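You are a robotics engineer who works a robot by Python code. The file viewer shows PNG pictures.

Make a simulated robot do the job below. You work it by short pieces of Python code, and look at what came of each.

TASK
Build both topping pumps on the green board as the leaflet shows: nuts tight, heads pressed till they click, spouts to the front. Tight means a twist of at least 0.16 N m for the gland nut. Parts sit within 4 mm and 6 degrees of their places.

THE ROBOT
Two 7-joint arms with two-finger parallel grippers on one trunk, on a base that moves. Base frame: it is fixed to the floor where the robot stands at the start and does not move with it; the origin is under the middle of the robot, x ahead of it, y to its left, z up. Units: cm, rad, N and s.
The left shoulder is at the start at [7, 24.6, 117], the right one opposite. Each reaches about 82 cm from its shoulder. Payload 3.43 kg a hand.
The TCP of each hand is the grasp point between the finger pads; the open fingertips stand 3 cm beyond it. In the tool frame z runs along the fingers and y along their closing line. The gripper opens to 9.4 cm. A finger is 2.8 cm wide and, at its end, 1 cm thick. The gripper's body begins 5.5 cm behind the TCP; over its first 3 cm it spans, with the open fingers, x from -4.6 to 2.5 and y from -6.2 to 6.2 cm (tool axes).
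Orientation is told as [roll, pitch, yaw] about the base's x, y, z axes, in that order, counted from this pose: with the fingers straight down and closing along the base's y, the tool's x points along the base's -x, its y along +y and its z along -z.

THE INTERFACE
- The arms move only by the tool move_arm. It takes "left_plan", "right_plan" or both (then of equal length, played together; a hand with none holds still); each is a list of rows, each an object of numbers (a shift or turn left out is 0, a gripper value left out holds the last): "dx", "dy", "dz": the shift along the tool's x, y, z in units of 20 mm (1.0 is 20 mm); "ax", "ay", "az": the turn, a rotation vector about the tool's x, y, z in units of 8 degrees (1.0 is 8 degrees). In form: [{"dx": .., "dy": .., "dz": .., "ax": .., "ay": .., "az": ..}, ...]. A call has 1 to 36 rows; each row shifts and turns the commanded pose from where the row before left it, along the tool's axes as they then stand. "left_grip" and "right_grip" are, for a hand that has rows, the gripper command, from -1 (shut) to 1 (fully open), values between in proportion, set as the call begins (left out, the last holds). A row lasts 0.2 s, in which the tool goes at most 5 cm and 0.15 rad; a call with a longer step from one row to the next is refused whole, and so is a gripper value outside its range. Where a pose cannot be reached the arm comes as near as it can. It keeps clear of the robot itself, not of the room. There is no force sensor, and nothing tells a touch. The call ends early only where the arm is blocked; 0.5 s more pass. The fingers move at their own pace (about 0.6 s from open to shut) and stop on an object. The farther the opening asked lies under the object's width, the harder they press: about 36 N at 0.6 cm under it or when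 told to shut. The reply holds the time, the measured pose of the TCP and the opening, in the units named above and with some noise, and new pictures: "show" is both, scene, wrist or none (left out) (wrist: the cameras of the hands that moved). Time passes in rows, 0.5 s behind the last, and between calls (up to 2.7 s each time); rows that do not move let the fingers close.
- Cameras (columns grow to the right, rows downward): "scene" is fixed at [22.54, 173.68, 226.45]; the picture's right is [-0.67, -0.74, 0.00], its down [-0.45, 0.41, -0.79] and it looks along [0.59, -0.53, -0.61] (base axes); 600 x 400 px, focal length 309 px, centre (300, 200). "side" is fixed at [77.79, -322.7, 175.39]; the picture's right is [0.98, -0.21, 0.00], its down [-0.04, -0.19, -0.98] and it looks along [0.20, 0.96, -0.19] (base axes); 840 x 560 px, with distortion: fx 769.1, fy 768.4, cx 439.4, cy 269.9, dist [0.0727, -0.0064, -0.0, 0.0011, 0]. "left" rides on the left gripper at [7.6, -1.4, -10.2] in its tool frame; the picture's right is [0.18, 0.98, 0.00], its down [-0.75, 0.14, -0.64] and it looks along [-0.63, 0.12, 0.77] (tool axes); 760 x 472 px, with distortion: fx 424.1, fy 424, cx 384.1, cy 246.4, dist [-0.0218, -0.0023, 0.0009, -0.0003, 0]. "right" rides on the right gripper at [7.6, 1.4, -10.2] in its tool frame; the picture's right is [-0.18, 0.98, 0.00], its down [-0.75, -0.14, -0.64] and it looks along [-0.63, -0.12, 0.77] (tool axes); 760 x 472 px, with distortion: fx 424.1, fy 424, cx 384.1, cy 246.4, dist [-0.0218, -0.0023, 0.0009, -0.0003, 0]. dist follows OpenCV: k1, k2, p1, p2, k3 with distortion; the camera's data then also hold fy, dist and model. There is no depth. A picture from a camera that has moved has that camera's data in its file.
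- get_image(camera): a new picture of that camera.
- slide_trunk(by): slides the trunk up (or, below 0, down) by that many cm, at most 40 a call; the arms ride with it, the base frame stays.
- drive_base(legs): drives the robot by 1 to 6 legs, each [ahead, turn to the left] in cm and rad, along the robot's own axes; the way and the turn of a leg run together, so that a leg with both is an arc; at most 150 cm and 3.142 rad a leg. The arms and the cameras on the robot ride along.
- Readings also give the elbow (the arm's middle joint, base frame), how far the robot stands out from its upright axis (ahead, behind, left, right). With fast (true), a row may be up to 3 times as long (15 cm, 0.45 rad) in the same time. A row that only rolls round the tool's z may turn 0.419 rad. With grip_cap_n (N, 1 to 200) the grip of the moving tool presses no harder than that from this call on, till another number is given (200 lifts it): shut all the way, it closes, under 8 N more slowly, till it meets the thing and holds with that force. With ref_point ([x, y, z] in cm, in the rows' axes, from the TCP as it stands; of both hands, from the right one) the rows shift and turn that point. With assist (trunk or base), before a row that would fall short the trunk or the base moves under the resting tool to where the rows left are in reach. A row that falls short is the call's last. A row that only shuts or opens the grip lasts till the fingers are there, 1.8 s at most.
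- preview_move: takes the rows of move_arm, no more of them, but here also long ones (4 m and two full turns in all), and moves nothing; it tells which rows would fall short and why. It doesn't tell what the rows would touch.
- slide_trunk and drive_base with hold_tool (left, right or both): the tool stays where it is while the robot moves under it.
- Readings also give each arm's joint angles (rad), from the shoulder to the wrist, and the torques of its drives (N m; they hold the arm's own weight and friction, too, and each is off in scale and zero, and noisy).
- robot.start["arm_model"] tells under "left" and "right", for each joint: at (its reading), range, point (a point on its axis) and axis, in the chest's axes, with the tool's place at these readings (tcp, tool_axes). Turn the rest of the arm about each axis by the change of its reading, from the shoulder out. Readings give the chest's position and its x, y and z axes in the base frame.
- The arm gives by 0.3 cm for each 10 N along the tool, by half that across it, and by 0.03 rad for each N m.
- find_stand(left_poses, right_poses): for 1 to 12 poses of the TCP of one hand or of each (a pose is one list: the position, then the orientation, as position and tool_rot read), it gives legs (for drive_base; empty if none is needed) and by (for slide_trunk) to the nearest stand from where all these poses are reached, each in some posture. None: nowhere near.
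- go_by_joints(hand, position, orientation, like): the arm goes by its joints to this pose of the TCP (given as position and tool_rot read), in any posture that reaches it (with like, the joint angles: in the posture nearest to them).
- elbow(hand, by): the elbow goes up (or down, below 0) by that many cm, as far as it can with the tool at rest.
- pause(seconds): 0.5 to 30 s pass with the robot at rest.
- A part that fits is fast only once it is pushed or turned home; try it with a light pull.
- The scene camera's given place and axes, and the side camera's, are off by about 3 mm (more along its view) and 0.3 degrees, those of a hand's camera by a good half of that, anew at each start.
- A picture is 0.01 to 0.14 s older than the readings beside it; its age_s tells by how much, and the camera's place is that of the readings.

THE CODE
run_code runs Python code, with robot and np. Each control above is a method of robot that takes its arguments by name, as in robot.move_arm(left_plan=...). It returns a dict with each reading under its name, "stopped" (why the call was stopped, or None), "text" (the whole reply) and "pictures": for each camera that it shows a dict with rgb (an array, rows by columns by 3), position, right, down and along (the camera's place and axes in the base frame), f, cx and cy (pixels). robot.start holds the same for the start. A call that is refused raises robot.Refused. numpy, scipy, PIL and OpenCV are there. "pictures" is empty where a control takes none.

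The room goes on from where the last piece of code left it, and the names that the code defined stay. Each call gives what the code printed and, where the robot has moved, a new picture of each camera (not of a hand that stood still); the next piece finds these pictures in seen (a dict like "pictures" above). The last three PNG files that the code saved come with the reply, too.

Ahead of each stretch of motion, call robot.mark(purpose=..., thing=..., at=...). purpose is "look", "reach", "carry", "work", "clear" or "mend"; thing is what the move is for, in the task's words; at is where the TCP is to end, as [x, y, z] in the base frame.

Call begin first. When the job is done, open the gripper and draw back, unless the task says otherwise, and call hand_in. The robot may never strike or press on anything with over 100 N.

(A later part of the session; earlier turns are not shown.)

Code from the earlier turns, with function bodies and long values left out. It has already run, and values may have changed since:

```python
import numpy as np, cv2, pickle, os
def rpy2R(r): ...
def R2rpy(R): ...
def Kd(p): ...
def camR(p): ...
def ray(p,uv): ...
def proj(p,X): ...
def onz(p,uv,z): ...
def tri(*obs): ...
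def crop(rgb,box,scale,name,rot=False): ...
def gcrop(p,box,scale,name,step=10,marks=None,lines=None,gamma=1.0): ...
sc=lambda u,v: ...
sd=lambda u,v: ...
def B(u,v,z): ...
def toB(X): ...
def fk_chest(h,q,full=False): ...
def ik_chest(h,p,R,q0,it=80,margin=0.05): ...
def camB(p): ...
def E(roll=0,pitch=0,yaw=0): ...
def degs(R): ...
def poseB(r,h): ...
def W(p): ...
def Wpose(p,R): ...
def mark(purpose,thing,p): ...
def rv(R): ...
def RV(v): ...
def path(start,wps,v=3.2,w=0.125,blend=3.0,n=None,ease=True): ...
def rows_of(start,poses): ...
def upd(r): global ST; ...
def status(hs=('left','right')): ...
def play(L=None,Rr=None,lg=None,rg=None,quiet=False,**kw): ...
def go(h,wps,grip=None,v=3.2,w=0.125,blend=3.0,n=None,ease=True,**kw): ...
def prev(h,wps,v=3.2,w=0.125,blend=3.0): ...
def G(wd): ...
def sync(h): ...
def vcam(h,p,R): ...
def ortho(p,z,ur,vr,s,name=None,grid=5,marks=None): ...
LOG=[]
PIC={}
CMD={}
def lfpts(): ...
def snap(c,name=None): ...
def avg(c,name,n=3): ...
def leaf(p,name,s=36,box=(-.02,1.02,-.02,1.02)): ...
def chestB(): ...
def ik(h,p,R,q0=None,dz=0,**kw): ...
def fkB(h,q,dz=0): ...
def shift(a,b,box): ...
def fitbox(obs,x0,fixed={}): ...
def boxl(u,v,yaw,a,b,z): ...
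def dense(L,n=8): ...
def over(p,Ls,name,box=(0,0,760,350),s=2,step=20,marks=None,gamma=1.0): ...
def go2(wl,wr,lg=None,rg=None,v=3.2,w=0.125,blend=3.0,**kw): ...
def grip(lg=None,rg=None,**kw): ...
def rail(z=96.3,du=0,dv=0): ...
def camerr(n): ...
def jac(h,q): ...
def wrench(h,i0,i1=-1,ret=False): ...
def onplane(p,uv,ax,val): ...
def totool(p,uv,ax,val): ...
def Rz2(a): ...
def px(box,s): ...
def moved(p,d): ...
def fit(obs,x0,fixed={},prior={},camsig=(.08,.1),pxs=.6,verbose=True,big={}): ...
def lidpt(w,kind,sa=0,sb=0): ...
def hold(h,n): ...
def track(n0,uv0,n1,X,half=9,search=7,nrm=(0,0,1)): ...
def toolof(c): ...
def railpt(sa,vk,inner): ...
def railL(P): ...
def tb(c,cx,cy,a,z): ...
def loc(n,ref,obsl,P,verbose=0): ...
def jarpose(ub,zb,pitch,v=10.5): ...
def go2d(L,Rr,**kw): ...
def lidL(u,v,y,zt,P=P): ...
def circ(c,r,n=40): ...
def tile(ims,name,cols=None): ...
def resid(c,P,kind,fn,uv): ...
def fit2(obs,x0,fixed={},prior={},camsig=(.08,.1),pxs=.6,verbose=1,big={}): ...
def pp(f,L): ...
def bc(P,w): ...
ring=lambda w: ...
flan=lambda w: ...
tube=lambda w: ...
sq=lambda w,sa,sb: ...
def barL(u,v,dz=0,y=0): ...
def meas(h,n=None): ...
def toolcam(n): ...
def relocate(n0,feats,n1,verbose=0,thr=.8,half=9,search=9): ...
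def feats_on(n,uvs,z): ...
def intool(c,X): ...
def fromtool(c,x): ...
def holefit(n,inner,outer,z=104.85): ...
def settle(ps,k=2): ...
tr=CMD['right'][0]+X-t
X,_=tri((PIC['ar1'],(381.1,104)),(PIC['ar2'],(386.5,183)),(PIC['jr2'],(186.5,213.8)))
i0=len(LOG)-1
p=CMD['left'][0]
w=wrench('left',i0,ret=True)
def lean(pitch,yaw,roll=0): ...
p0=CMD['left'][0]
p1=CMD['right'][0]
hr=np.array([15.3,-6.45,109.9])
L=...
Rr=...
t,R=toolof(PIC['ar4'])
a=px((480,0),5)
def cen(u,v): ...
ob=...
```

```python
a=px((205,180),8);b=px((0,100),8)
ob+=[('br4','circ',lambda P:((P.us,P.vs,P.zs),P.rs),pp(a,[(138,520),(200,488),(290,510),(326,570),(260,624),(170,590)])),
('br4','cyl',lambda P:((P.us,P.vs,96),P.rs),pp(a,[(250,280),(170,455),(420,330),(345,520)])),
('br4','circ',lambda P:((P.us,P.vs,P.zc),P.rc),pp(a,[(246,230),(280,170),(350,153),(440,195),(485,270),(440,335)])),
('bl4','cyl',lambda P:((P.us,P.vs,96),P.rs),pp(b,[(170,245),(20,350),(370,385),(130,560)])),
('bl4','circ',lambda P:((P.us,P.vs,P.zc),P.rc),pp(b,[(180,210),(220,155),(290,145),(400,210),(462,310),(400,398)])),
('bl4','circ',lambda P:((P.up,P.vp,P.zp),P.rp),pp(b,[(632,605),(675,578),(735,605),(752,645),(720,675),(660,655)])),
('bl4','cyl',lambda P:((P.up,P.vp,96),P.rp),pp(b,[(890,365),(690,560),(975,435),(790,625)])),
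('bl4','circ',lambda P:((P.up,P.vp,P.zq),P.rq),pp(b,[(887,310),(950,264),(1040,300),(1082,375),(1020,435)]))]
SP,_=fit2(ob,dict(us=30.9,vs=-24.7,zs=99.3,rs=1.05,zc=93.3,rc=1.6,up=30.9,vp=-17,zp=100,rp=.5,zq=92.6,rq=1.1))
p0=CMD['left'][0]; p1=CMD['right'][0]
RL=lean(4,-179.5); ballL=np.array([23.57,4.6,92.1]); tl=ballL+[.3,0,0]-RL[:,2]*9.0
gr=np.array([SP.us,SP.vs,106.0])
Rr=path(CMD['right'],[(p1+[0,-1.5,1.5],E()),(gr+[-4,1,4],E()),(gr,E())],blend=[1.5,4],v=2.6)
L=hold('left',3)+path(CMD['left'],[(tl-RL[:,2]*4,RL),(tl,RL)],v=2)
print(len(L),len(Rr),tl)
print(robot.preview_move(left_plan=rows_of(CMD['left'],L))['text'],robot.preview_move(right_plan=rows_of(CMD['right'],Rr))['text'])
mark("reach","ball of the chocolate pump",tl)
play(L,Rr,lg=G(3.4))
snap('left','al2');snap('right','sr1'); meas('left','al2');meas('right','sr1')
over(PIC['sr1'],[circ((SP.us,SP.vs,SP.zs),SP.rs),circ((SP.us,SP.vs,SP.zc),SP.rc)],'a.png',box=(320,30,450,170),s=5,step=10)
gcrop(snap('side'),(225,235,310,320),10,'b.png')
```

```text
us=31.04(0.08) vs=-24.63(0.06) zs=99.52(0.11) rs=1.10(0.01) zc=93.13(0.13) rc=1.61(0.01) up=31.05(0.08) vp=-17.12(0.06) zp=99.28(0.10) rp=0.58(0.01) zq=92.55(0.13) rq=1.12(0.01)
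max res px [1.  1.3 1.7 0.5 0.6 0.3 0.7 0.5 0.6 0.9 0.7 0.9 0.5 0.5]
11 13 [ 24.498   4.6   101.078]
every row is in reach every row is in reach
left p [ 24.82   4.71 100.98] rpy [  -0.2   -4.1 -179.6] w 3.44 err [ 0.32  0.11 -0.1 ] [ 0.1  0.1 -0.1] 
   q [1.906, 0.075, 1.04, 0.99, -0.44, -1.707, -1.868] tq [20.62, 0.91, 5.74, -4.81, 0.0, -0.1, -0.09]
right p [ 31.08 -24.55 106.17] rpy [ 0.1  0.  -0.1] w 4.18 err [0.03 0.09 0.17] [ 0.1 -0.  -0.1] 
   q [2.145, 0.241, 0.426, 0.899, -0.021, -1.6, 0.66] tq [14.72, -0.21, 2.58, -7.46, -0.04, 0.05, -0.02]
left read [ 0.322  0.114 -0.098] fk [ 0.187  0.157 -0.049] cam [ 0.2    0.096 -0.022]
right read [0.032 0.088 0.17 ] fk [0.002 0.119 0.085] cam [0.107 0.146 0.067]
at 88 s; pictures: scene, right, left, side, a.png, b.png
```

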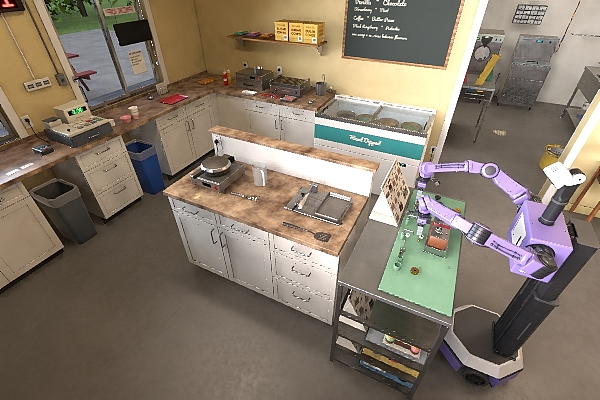

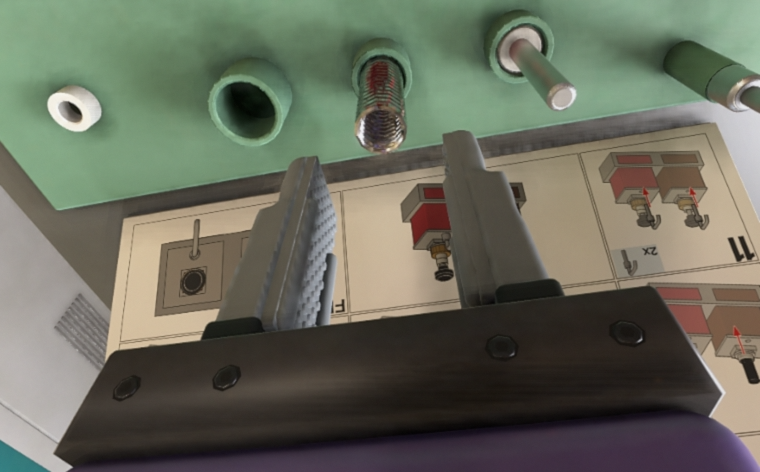

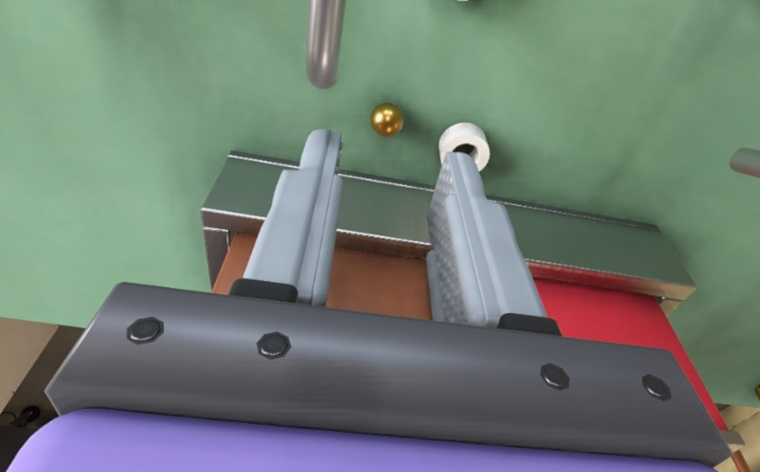

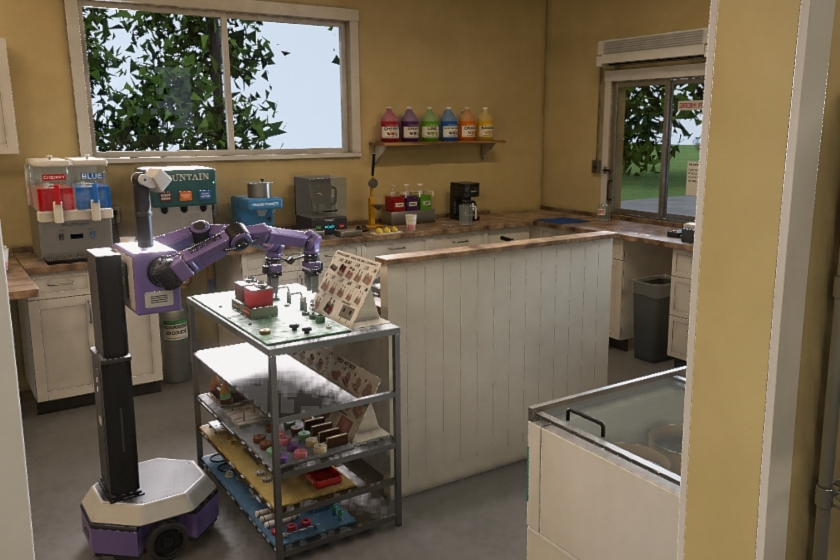

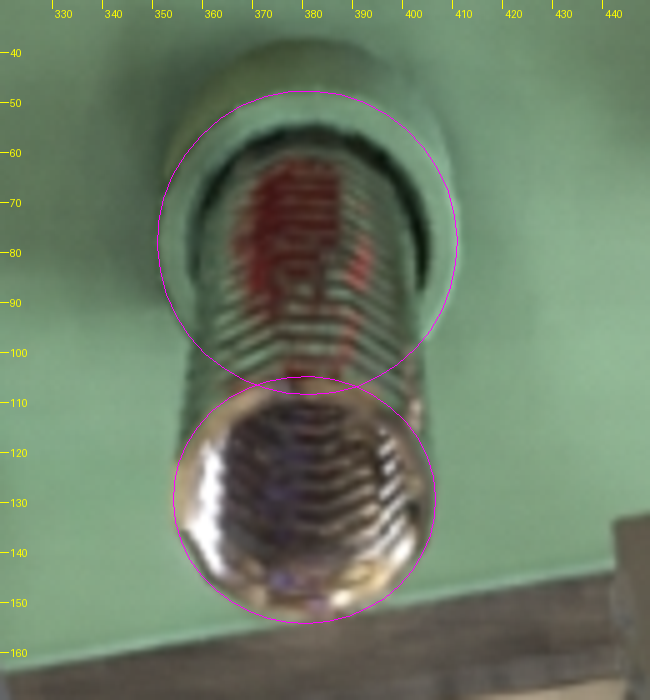

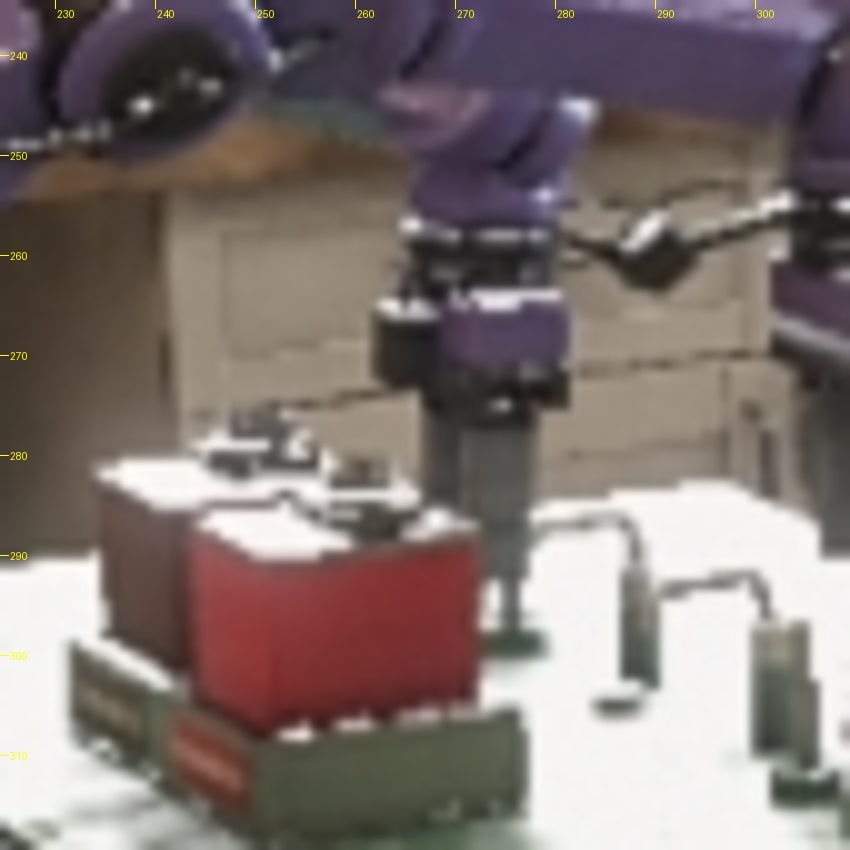

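```python
X=onz(PIC['al2'],np.array([387,119.3]),92.1); t,R=toolof(PIC['al2']); x=intool(PIC['al2'],X); print(X,x)
tl=CMD['left'][0]+RL@(x-[-.25,.12,2.6]); print(tl)
tr=CMD['right'][0]+[-.11,-.16,0]; tr[2]=100.45
i0=len(LOG)-1
mark("reach","ball of the chocolate pump",tl)
play(path(CMD['left'],[(tl,RL)],n=8),path(CMD['right'],[(tr,E())],n=8),lg=G(2.8))
wrench('left',i0);wrench('right',i0)
snap('left','al3');snap('right','sr2'); meas('left','al3')
```

```text
[23.601  4.476 92.1  ] [-0.455  0.242  9.011]
[23.848  4.476 94.697]
left p [24.13  4.68 94.68] rpy [  -0.2   -4.1 -179.6] w 2.85 err [ 0.28  0.2  -0.02] [ 0.1  0.1 -0.1] 
   q [1.81, 0.086, 1.026, 1.031, -0.56, -1.578, -1.888] tq [20.35, 0.03, 6.51, -4.13, -0.16, 0.08, -0.08]
right p [ 31.   -24.7  100.39] rpy [-0.1 -0.1 -0.1] w 4.18 err [ 0.06  0.1  -0.06] [-0.1 -0.1 -0.1] 
   q [2.084, 0.26, 0.419, 0.963, -0.108, -1.449, 0.62] tq [14.76, 0.41, 3.15, -7.25, -0.02, 0.09, 0.03]
left dtq [-0.27 -0.88  0.77  0.68 -0.16  0.18  0.01] F [0.8 2.2 0.2] M [-0.29  0.47  0.02]
right dtq [0.04 0.62 0.57 0.21 0.02 0.04 0.05] F [ 0.9 -0.5 -0.4] M [0.04 0.18 0.04]
left read [ 0.28   0.199 -0.017] fk [0.267 0.252 0.087] cam [0.133 0.04  0.165]
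at 90 s; pictures: scene, right, left, side
```

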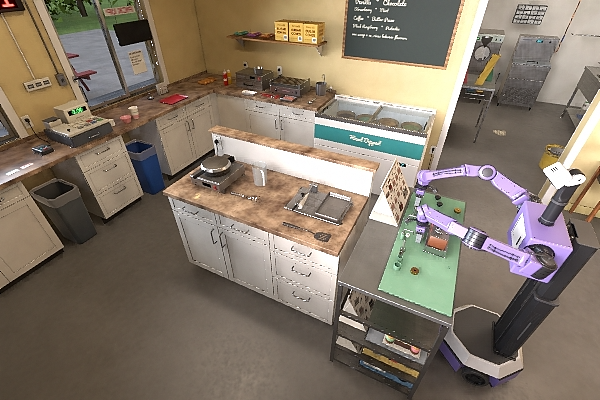

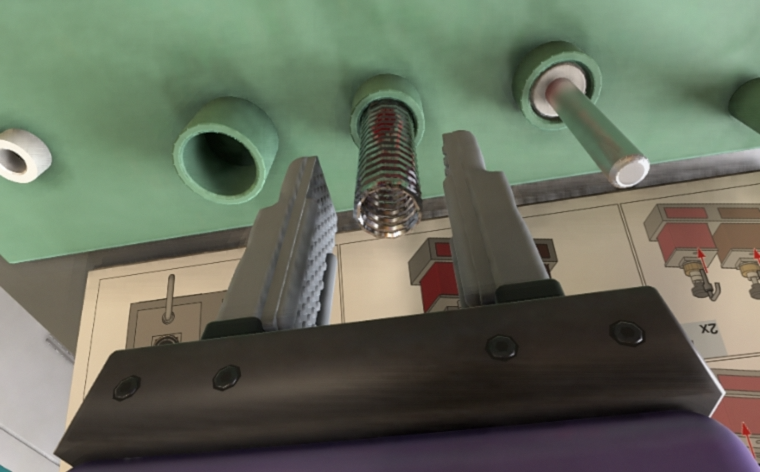

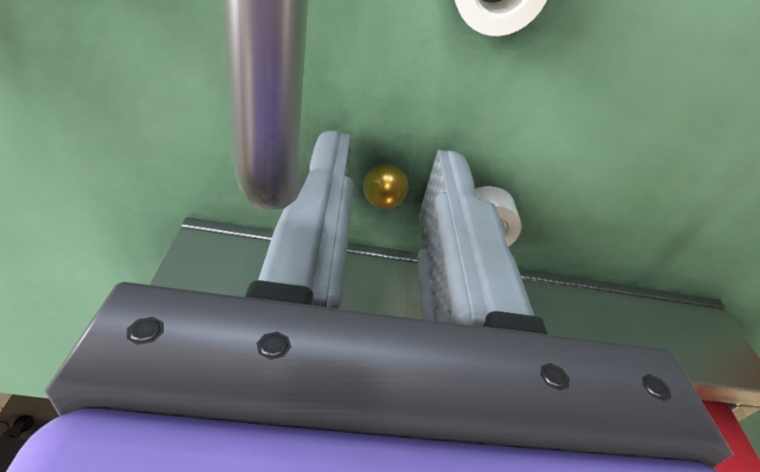

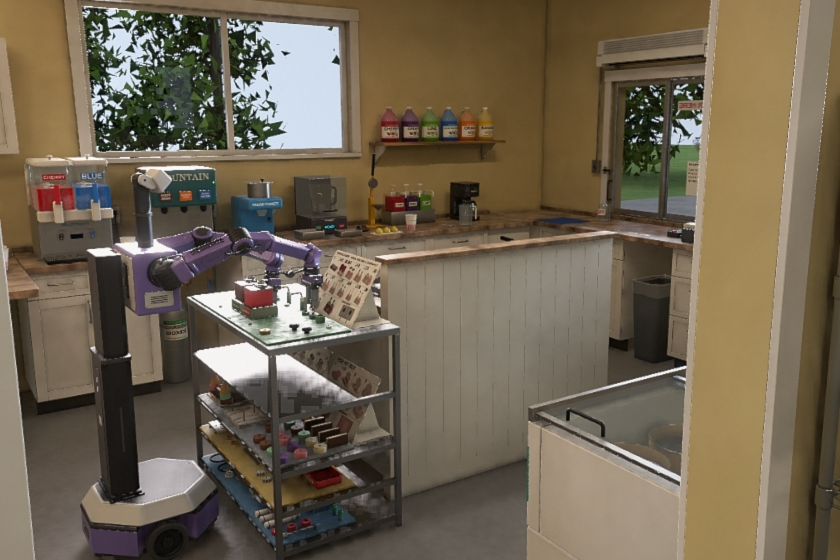

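```python
grip(-1,-1,grip_cap_n=15)
snap('left','al4');snap('right','sr3')
if 1.2<ST['left_gripper_width']<1.7 and 1.8<ST['right_gripper_width']<2.4:
    p0=CMD['left'][0]; p1=CMD['right'][0]
    hl=np.array([15.1,6.2,109.9]); RL2=E(0,0,-150)
    L=path(CMD['left'],[(p0-RL[:,2]*9,RL),(np.array([21.5,5.5,111.3]),lean(2,-170)),(hl+[0,0,1.3],RL2),(hl,RL2)],blend=[2,3,1.2],v=2.3)
    Rr=path(CMD['right'],[(p1+[0,0,5],E()),(np.array([21,-21,115]),E())],blend=[2.5],v=2.0)
    print(len(L),len(Rr))
    print(robot.preview_move(left_plan=rows_of(CMD['left'],L))['text'],robot.preview_move(right_plan=rows_of(CMD['right'],Rr))['text'])
    mark("carry","ball of the chocolate pump",hl)
    play(settle(L,1),Rr)
    snap('left','al5');snap('right','sr4'); meas('left','al5')
    t,R=toolof(PIC['al5']); bp=t+R@[-.2,0.12,2.55]
    over(PIC['al5'],barL(15.2,6.25,1.85)+[circ(bp,.75),circ((bp[0],bp[1],106.37),.75)],'a.png',box=(290,80,480,230),s=5,step=10,gamma=.8)
```

```text
left p [23.96  4.52 94.66] rpy [  -0.2   -4.1 -179.6] w 1.46 err [ 0.11  0.04 -0.04] [ 0.2  0.1 -0.1] 
   q [1.81, 0.084, 1.025, 1.031, -0.56, -1.578, -1.887] tq [20.37, 0.02, 6.4, -3.98, -0.07, 0.08, -0.04]
right p [ 30.95 -24.8  100.54] rpy [-0.1 -0.1 -0.1] w 2.22 err [ 0.02 -0.01  0.09] [-0.1 -0.1 -0.1] 
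   q [2.08, 0.26, 0.421, 0.956, -0.106, -1.454, 0.62] tq [14.64, -0.25, 2.88, -7.61, 0.05, 0.01, 0.02]
13 12
every row is in reach every row is in reach
left p [ 15.21   6.37 109.86] rpy [  -0.2   -0.2 -149.8] w 1.46 err [ 0.11  0.17 -0.04] [0.1 0.2 0.2] 
   q [2.323, 0.284, 0.969, 1.559, -0.354, -1.578, -1.211] tq [16.23, 1.12, 6.42, -5.7, -0.2, 0.0, -0.14]
right p [ 21.14 -20.93 115.1 ] rpy [-0.1 -0.1 -0.1] w 2.22 err [0.14 0.07 0.1 ] [-0.1 -0.1 -0.1] 
   q [2.594, 0.318, 0.422, 1.414, -0.017, -1.588, 0.838] tq [11.9, 0.3, 3.5, -7.33, -0.01, 0.09, 0.01]
left read [ 0.106  0.168 -0.04 ] fk [0.162 0.096 0.002] cam [0.081 0.071 0.032]
at 95 s; pictures: scene, right, left, side, a.png
```

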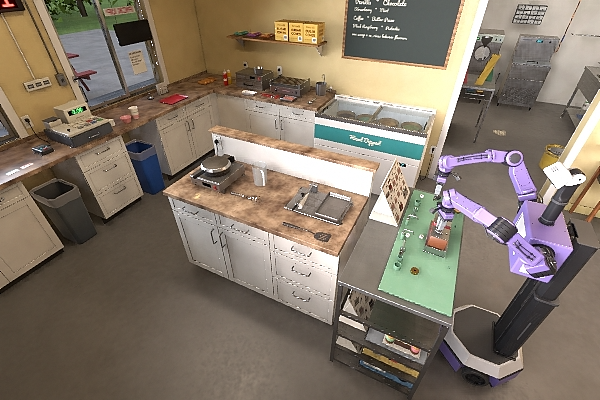

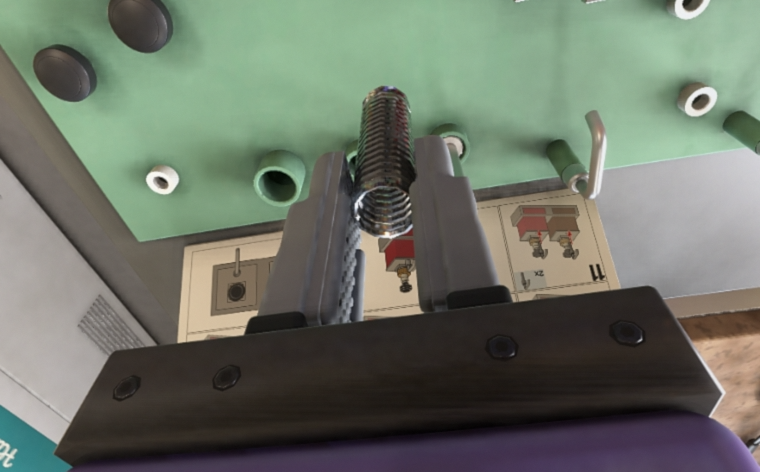

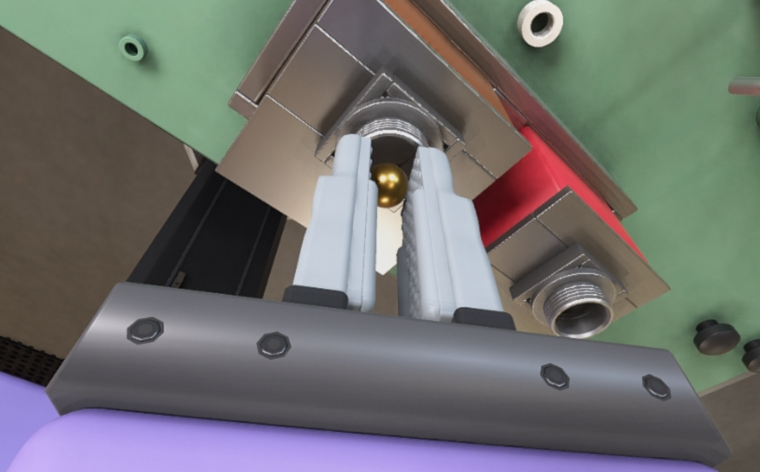

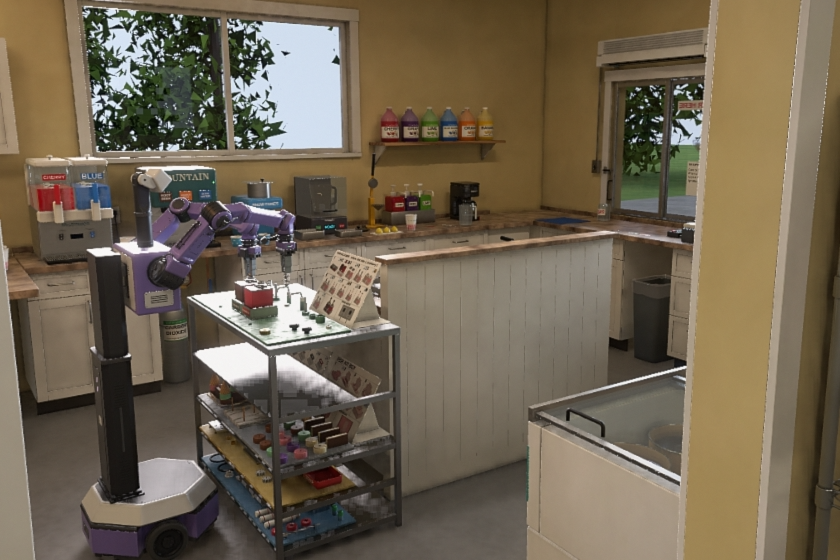

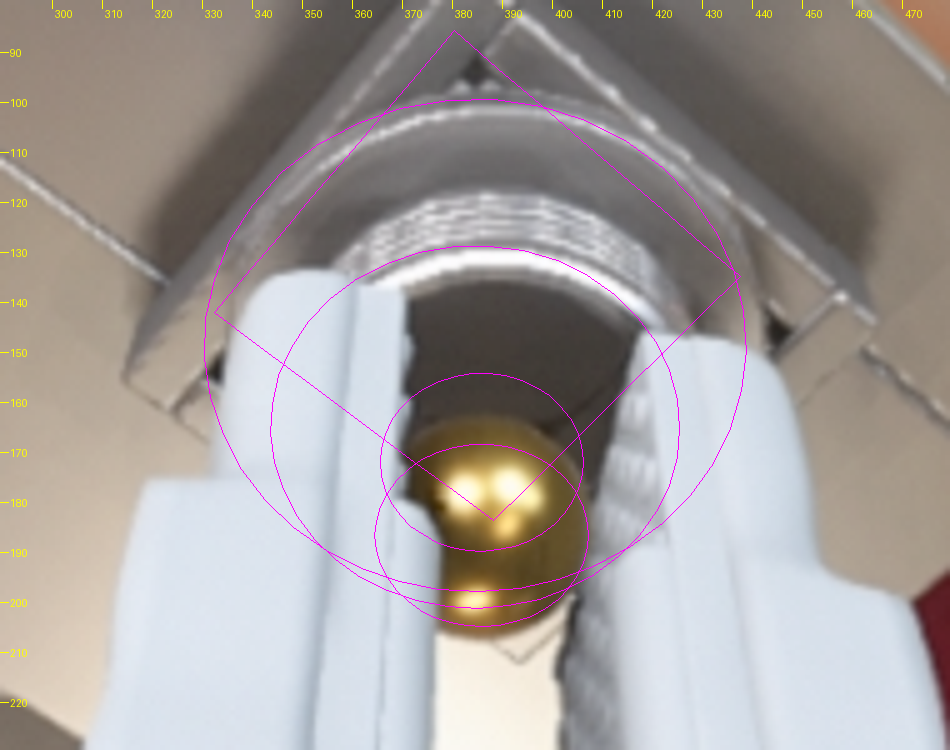

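```python
p=CMD['left'][0]+RL2@[.15,.08,.3]
go('left',[(p,RL2)],n=2,quiet=True); grip(lg=G(4.2),quiet=True); snap('left','al6')
p0=CMD['left'][0]; p1=CMD['right'][0]
gl=np.array([30.9,24.45,106.0]);hr=np.array([15.28,-6.42,116.4])
L=path(CMD['left'],[(p0+[.5,1.5,2],E(0,0,-145)),(gl+[-4,-2,4],E(0,0,-25)),(gl,E())],blend=[1.5,4],w=.14)
Rr=hold('right',7)+settle(path(CMD['right'],[(hr+[0,0,1.2],E()),(hr,E())],blend=[1.2],v=2.0))
print(len(L),len(Rr))
print(robot.preview_move(left_plan=rows_of(CMD['left'],L))['text'],robot.preview_move(right_plan=rows_of(CMD['right'],Rr))['text'])
mark("carry","spring of the strawberry pump",hr)
play(L,Rr)
snap('left','sl1');snap('right','sr5'); meas('left','sl1');meas('right','sr5')
t,R=toolof(PIC['sr5'])
over(PIC['sr5'],barL(15.3,-6.4,1.85)+[circ(t+R@[0,0,9.15],1.1)],'a.png',box=(320,30,450,170),s=7,step=10,gamma=.8)
over(PIC['sl1'],[circ((31.0,24.5,SP.zs),SP.rs),circ((31.0,24.5,SP.zc),SP.rc)],'b.png',box=(320,30,450,170),s=5,step=10)
gcrop(PIC['al6'],(200,0,700,350),2,'c.png',0)
```

```text
21 20
every row is in reach every row is in reach
left p [ 31.13  24.65 105.9 ] rpy [ 0.2 -0.1  0. ] w 4.16 err [ 0.23  0.2  -0.1 ] [ 0.2 -0.1  0. ] 
   q [2.14, 0.094, 0.264, 0.838, 0.188, -1.587, 0.59] tq [20.9, -0.05, 1.81, -7.96, -0.2, 0.01, -0.07]
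right p [ 15.07  -6.4  116.32] rpy [-0.1 -0.1 -0.1] w 2.22 err [-0.21  0.02 -0.08] [-0.1 -0.1 -0.1] 
   q [2.69, 0.094, 0.588, 1.525, 0.117, -1.534, 1.07] tq [9.77, 3.1, 2.4, -8.31, 0.02, 0.01, 0.01]
left read [ 0.229  0.2   -0.1  ] fk [0.233 0.022 0.045] cam [ 0.143 -0.001 -0.004]
right read [-0.211  0.017 -0.08 ] fk [-0.15  -0.019  0.076] cam [0.023 0.074 0.029]
at 101 s; pictures: scene, right, left, side, a.png, b.png, c.png
```

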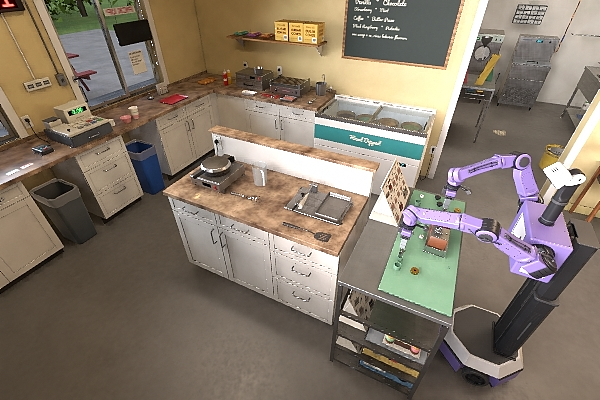

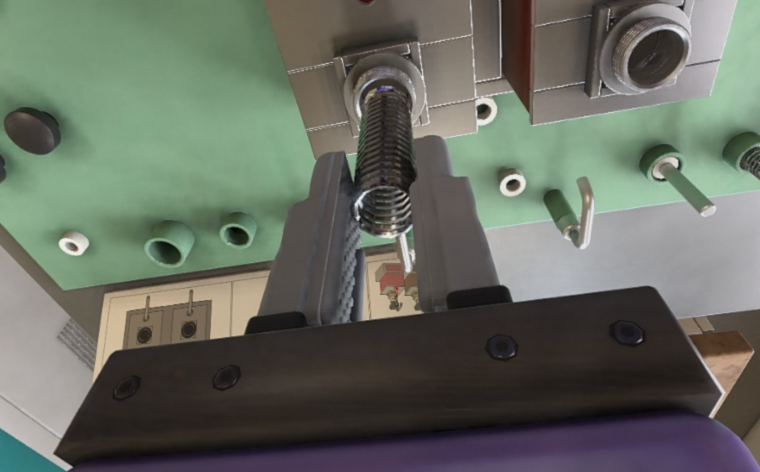

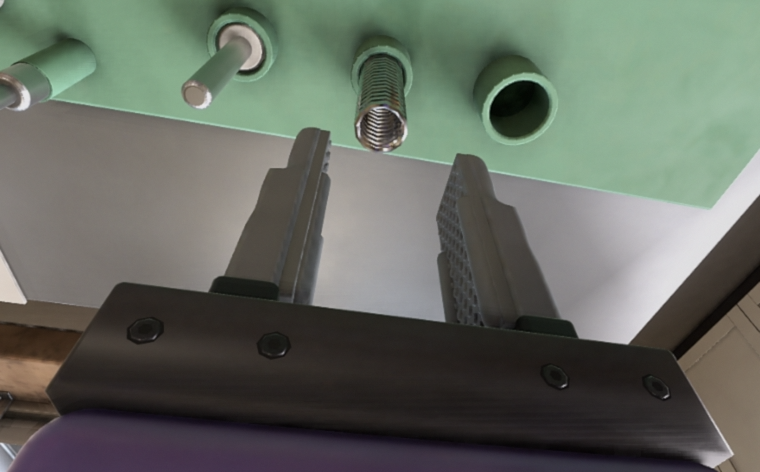

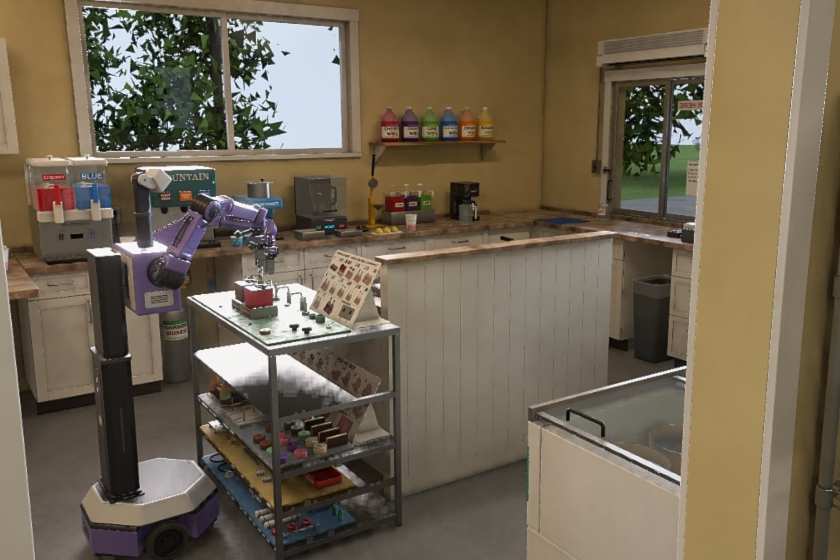

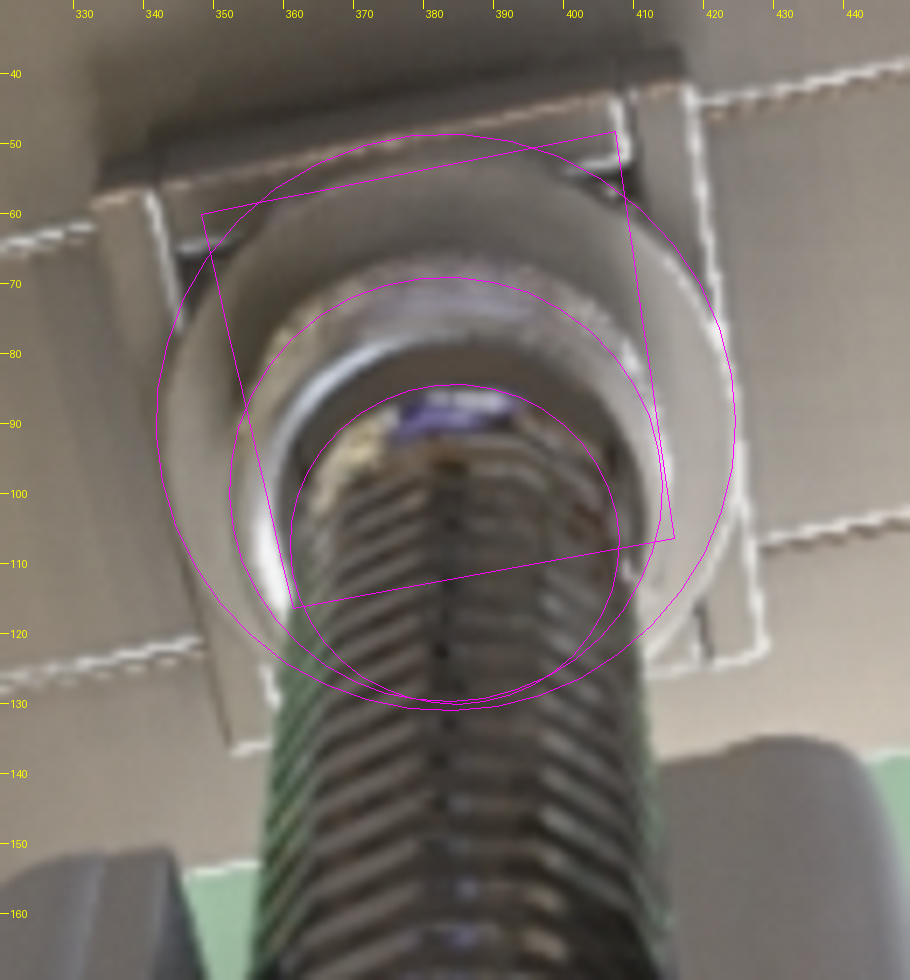

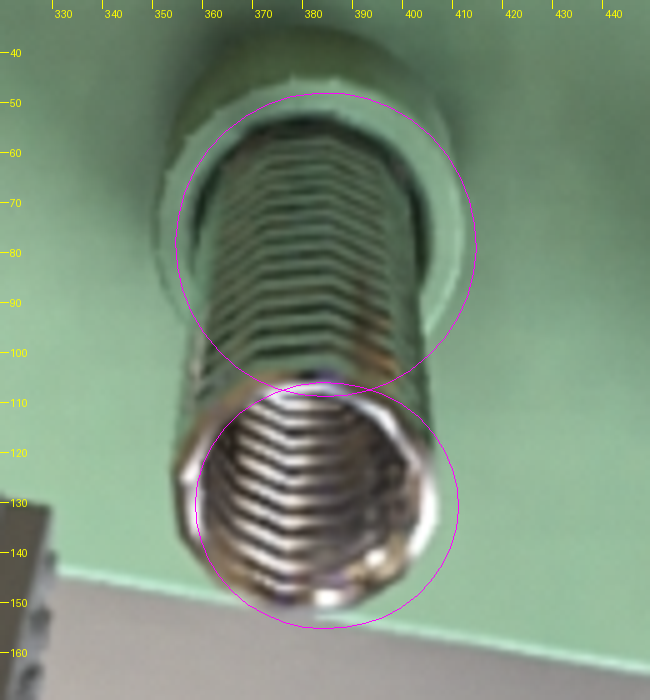

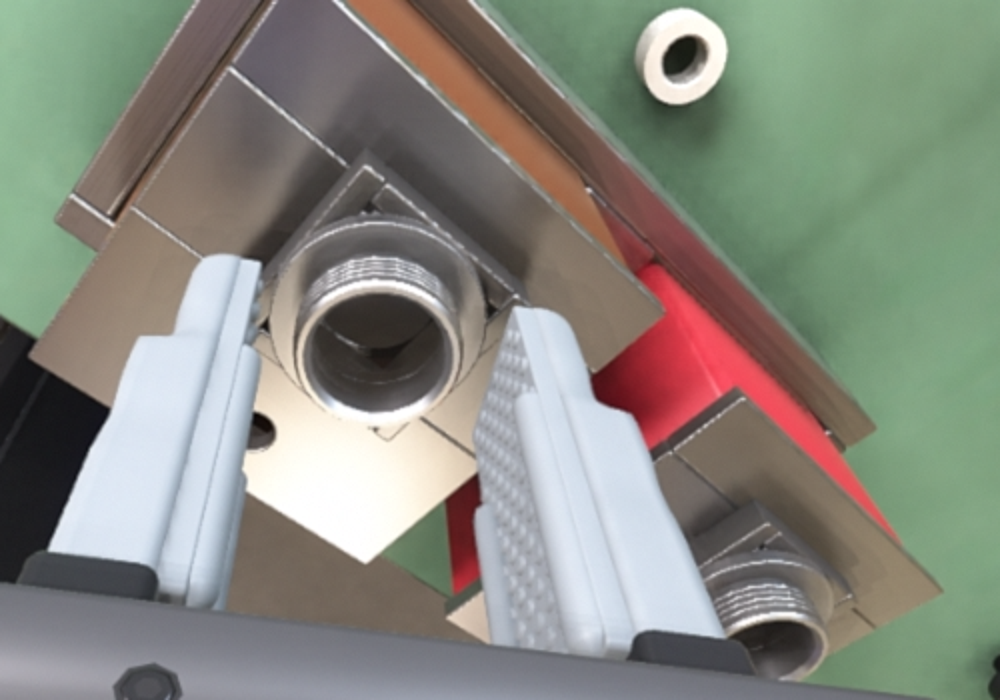

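```python
a=px((320,30),7)
Q,_=fit2([('sr5','circ',lambda P:((P.u,P.v,106.37),P.r),pp(a,[(277,520),(283,460),(322,397),(380,353),(450,338),(540,355),(610,430)])),('sr5','circ',lambda P:((P.u,P.v,105.24),2.07),pp(a,[(165,420),(190,320),(250,230),(700,300),(740,420),(725,540)]))],dict(u=15.3,v=-6.4,r=1.25),camsig=None)
H=np.array([Q.u,Q.v,106.37])
t,R=toolof(PIC['sr5']); zb=t[2]-9.15
Q,_=fit2([('sr5','circ',lambda P:((P.u,P.v,zb),1.08),pp(a,[(312,480),(370,412),(460,390),(540,408),(600,480)])),('sr5','cyl',lambda P:((P.u,P.v,zb),1.08),pp(a,[(285,630),(636,640)]))],dict(u=15.2,v=-6.4),camsig=None)
tip=intool(PIC['sr5'],[Q.u,Q.v,zb]); print(tip)
F=feats_on('sr5',[a(95,200),a(693,85),a(770,655),(594,7),(587,97)],104.85)+feats_on('sr5',[(288,73),(471,35.5),(306,130),(475,99),(476,133),(531.5,125),(711,96)],103.85)
d=H-[Q.u,Q.v,zb]; print(d)
tr=CMD['right'][0]+[d[0],d[1],d[2]+.25]
b=px((320,30),5); X=onz(PIC['sl1'],b(304,490),SP.zs); x=intool(PIC['sl1'],X); print(X,x)
tl=CMD['left'][0]+E()@(x-[0,.12,0]); tl[2]=100.5
i0=len(LOG)-1
mark("carry","spring of the strawberry pump",[tr[0],tr[1],109.7])
play(path(CMD['left'],[(tl,E())],n=6),path(CMD['right'],[(tr,E())],n=3))
snap('left','sl2');snap('right','sr6')
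c=relocate('sr5',F,'sr6',1); e=fromtool(c,tip)-H; print('tip-hole',e)
```

```text
u=15.41(0.02) v=-6.37(0.01) r=1.22(0.02)
max res px [0.5 0.8]
u=15.32(0.02) v=-6.32(0.01)
max res px [0.6 0.6]
[-0.008  0.02   9.15 ]
[ 0.091 -0.05  -0.909]
[30.856 24.278 99.523] [ 0.208 -0.181  6.472]
left p [ 30.76  24.3  100.3 ] rpy [ 0.2 -0.3 -0.1] w 4.16 err [ 0.06  0.15 -0.2 ] [ 0.2 -0.3 -0.1] 
   q [2.091, 0.091, 0.239, 0.922, 0.131, -1.415, 0.534] tq [21.36, -1.03, 2.06, -7.61, -0.04, -0.07, 0.01]
right p [ 15.36  -6.45 115.83] rpy [-0.1 -0.1 -0.1] w 2.22 err [-0.01  0.02  0.09] [-0.1 -0.1 -0.1] 
   q [2.677, 0.093, 0.581, 1.529, 0.106, -1.517, 1.059] tq [10.29, 3.08, 2.46, -8.05, 0.03, 0.04, 0.01]
tracked 11 of 12

max res px [0.  0.  0.2 0.2 0.1 0.2 0.2 0.3 0.2 0.2 0.3]
tip-hole [ 0.191 -0.069  0.244]
at 103 s; pictures: scene, right, left, side
```

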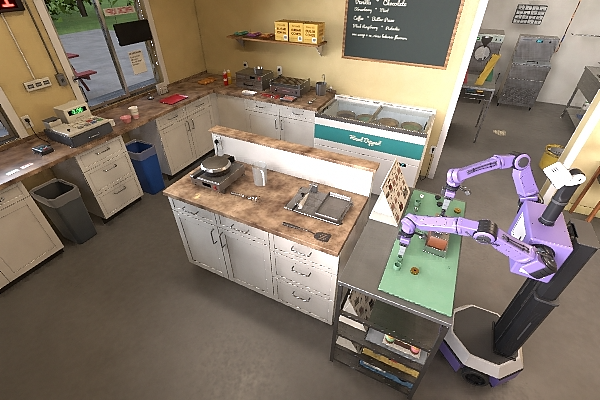

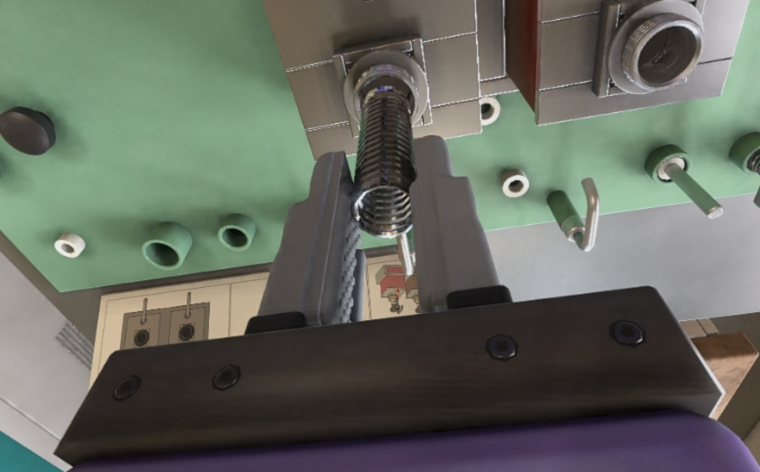

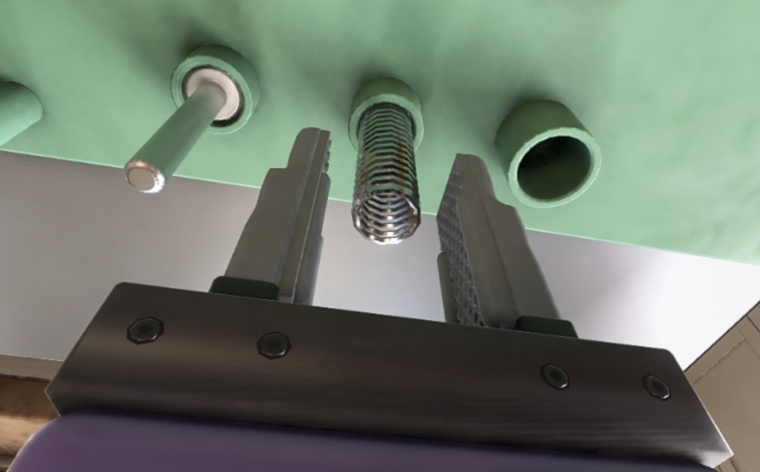

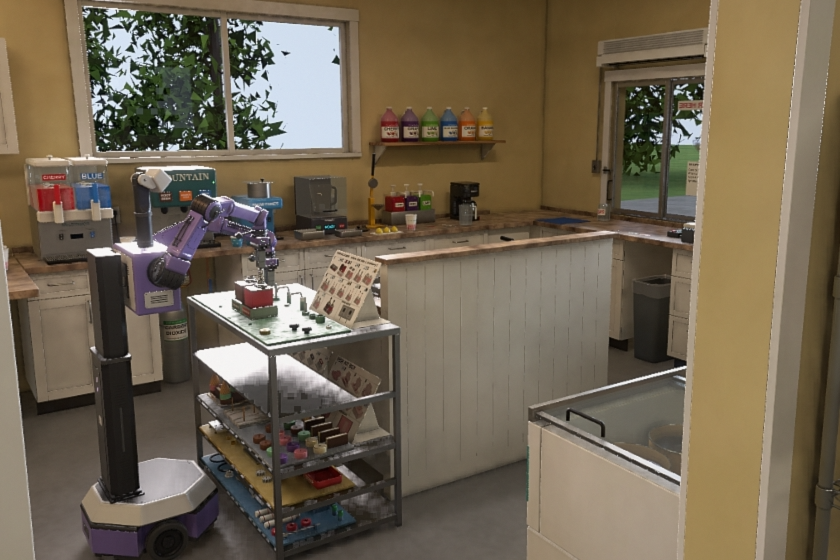

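```python
lib10=r'''
_k=[0]
def look(h,ref,F,tip,H,tag=''):
    _k[0]+=1; n='t%d'%_k[0]; snap(h,n); c=relocate(ref,F,n); e=fromtool(c,tip)-H
    print(tag,n,'tip-target',np.round(e,2)); return e,n
def nudge(h,d,n=2,**kw):
    p,R=CMD[h]; ps=[(p+np.array(d)*(i+1)/n,R) for i in range(n)]
    return play(L=ps,quiet=True,**kw) if h=='left' else play(Rr=ps,quiet=True,**kw)
def servo(h,ref,F,tip,H,e,tol=.075,zh=.15,tries=3,**kw):
    for k in range(tries):
        if np.abs(e[:2]).max()<tol and e[2]<zh+.2: return e,True
        nudge(h,[-e[0]*.85,-e[1]*.85,min(0,zh-e[2])],**kw); e,_=look(h,ref,F,tip,H)
    return e,bool(np.abs(e[:2]).max()<tol*1.4)
def zerr(h): 
    e=.5*(poseB(ST,h)[0]+fkB(h,ST[h+'_joint angles'])[0])-CMD[h][0]; return e
'''
open('lib10.py','w').write(lib10); exec(lib10)
e,ok=servo('right','sr5',F,tip,H,e)
if ok:
    i0=len(LOG)-1
    p=CMD['right'][0]
    play(hold('left',4),path(CMD['right'],[(p+[-e[0]*.5,-e[1]*.5,-e[2]-.6],E())],n=4),lg=-1); w=wrench('right',i0,ret=True)
    e,n=look('right','sr5',F,tip,H); print(zerr('right'),shift(PIC['sr5'],PIC[n],(360,120,410,235)))
    gcrop(PIC[n],(320,30,450,170),5,'a.png')
```

```text
t1 tip-target [0.01 0.02 0.21]
left p [ 30.76  24.27 100.32] rpy [ 0.2 -0.3 -0.1] w 2.24 err [ 0.07  0.12 -0.18] [ 0.2 -0.3 -0.1] 
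   q [2.091, 0.089, 0.239, 0.92, 0.133, -1.417, 0.536] tq [20.73, -0.85, 2.14, -7.46, 0.03, -0.04, -0.05]
right p [ 15.24  -6.46 115.01] rpy [-0.1 -0.1 -0.1] w 2.22 err [ 0.04 -0.04  0.17] [-0.1 -0.1 -0.1] 
   q [2.676, 0.093, 0.578, 1.55, 0.093, -1.485, 1.052] tq [10.18, 2.92, 2.51, -8.09, 0.04, 0.02, 0.01]
right dtq [0.36 0.12 0.07 0.46 0.   0.02 0.01] F [1.8 0.6 0.3] M [-0.12  0.34  0.01]
 t2 tip-target [ 0.02 -0.02 -0.57]
[ 0.035 -0.083  0.154] [ 0.05  -0.018]
at 105 s; pictures: scene, right, left, side, a.png
```

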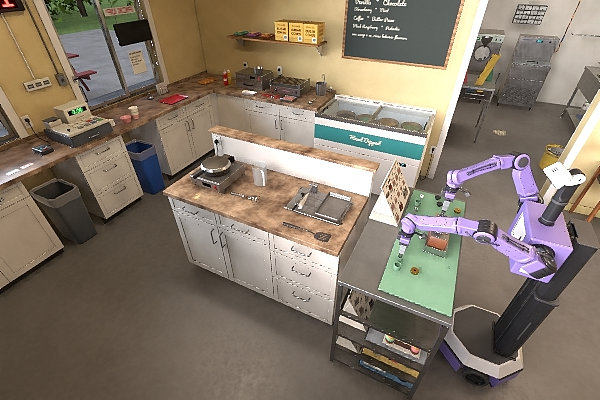

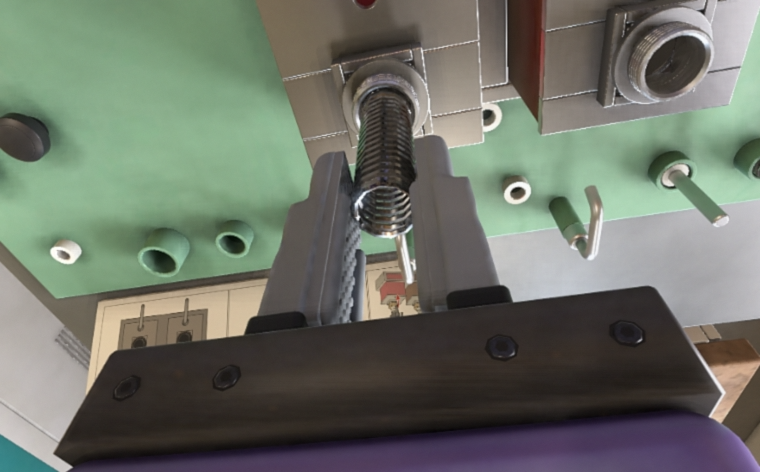

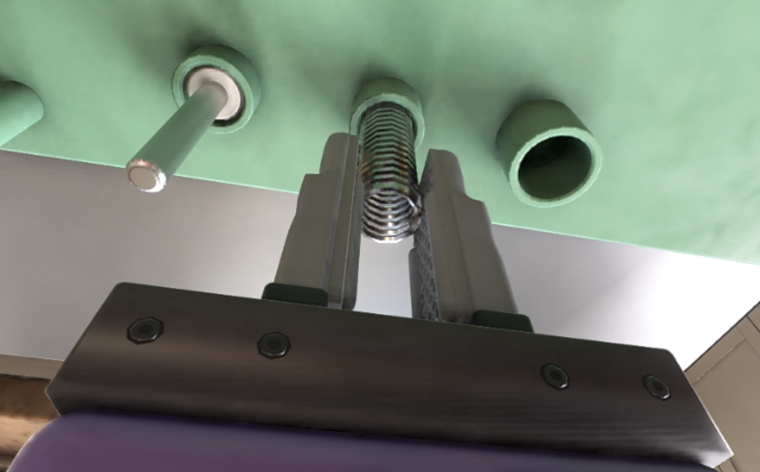

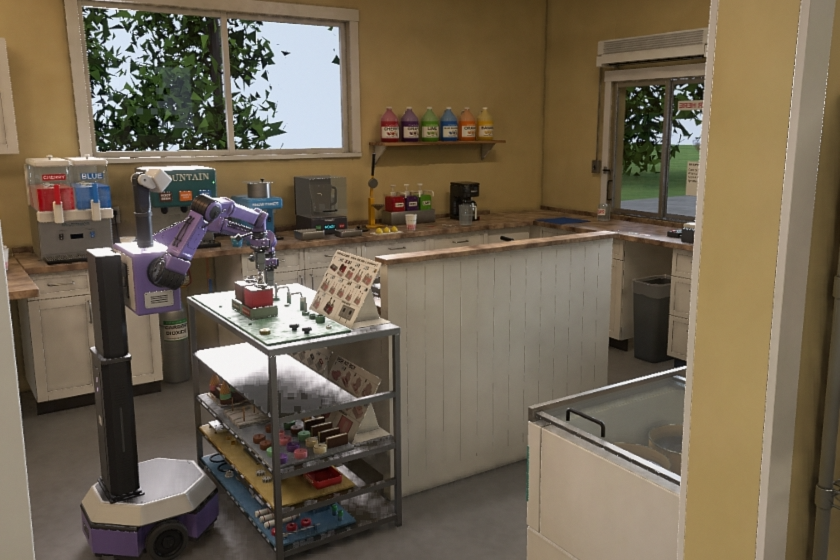

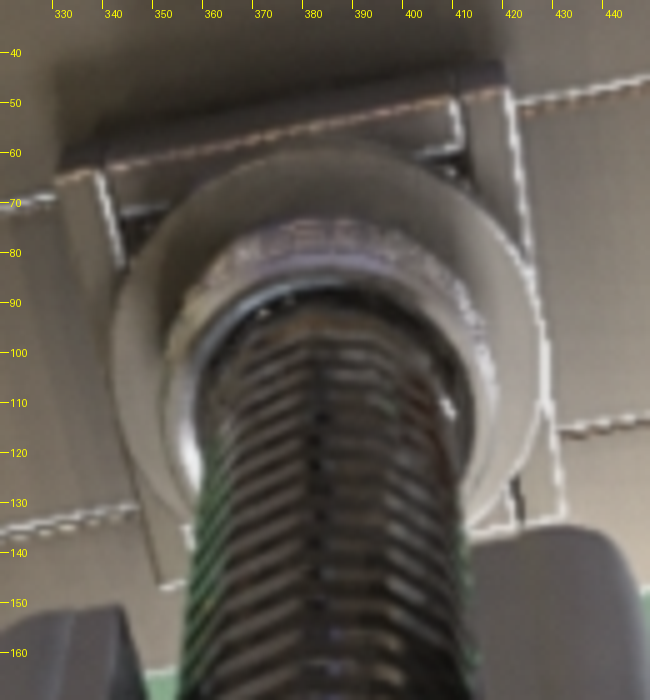

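```python
p=CMD['right'][0]; i0=len(LOG)-1
go('right',[(np.array([p[0],p[1],109.55]),E())],v=1.4,quiet=True); wrench('right',i0); snap('right','sr7')
print(shift(PIC['sr5'],PIC['sr7'],(360,170,410,235)))
grip(rg=G(3.6),quiet=True); snap('right','sr8')
gcrop(PIC['sr8'],(250,60,520,260),3,'c.png',0)
if np.mean(PIC['sr8']['rgb'][215:240,370:400].astype(float).std((0,1)))<999:
    print(PIC['sr8']['rgb'][215:240,370:400].mean((0,1)),PIC['sr7']['rgb'][215:240,370:400].mean((0,1)))
```

```text
right dtq [ 0.12 -0.27 -0.12  0.7  -0.08  0.06 -0.03] F [1.5 0.6 1.2] M [-0.12  0.42 -0.03]
[0.135 0.067]
[144.48  176.112 145.913] [110.747 110.845  99.484]
at 107 s; pictures: scene, right, side, c.png
```

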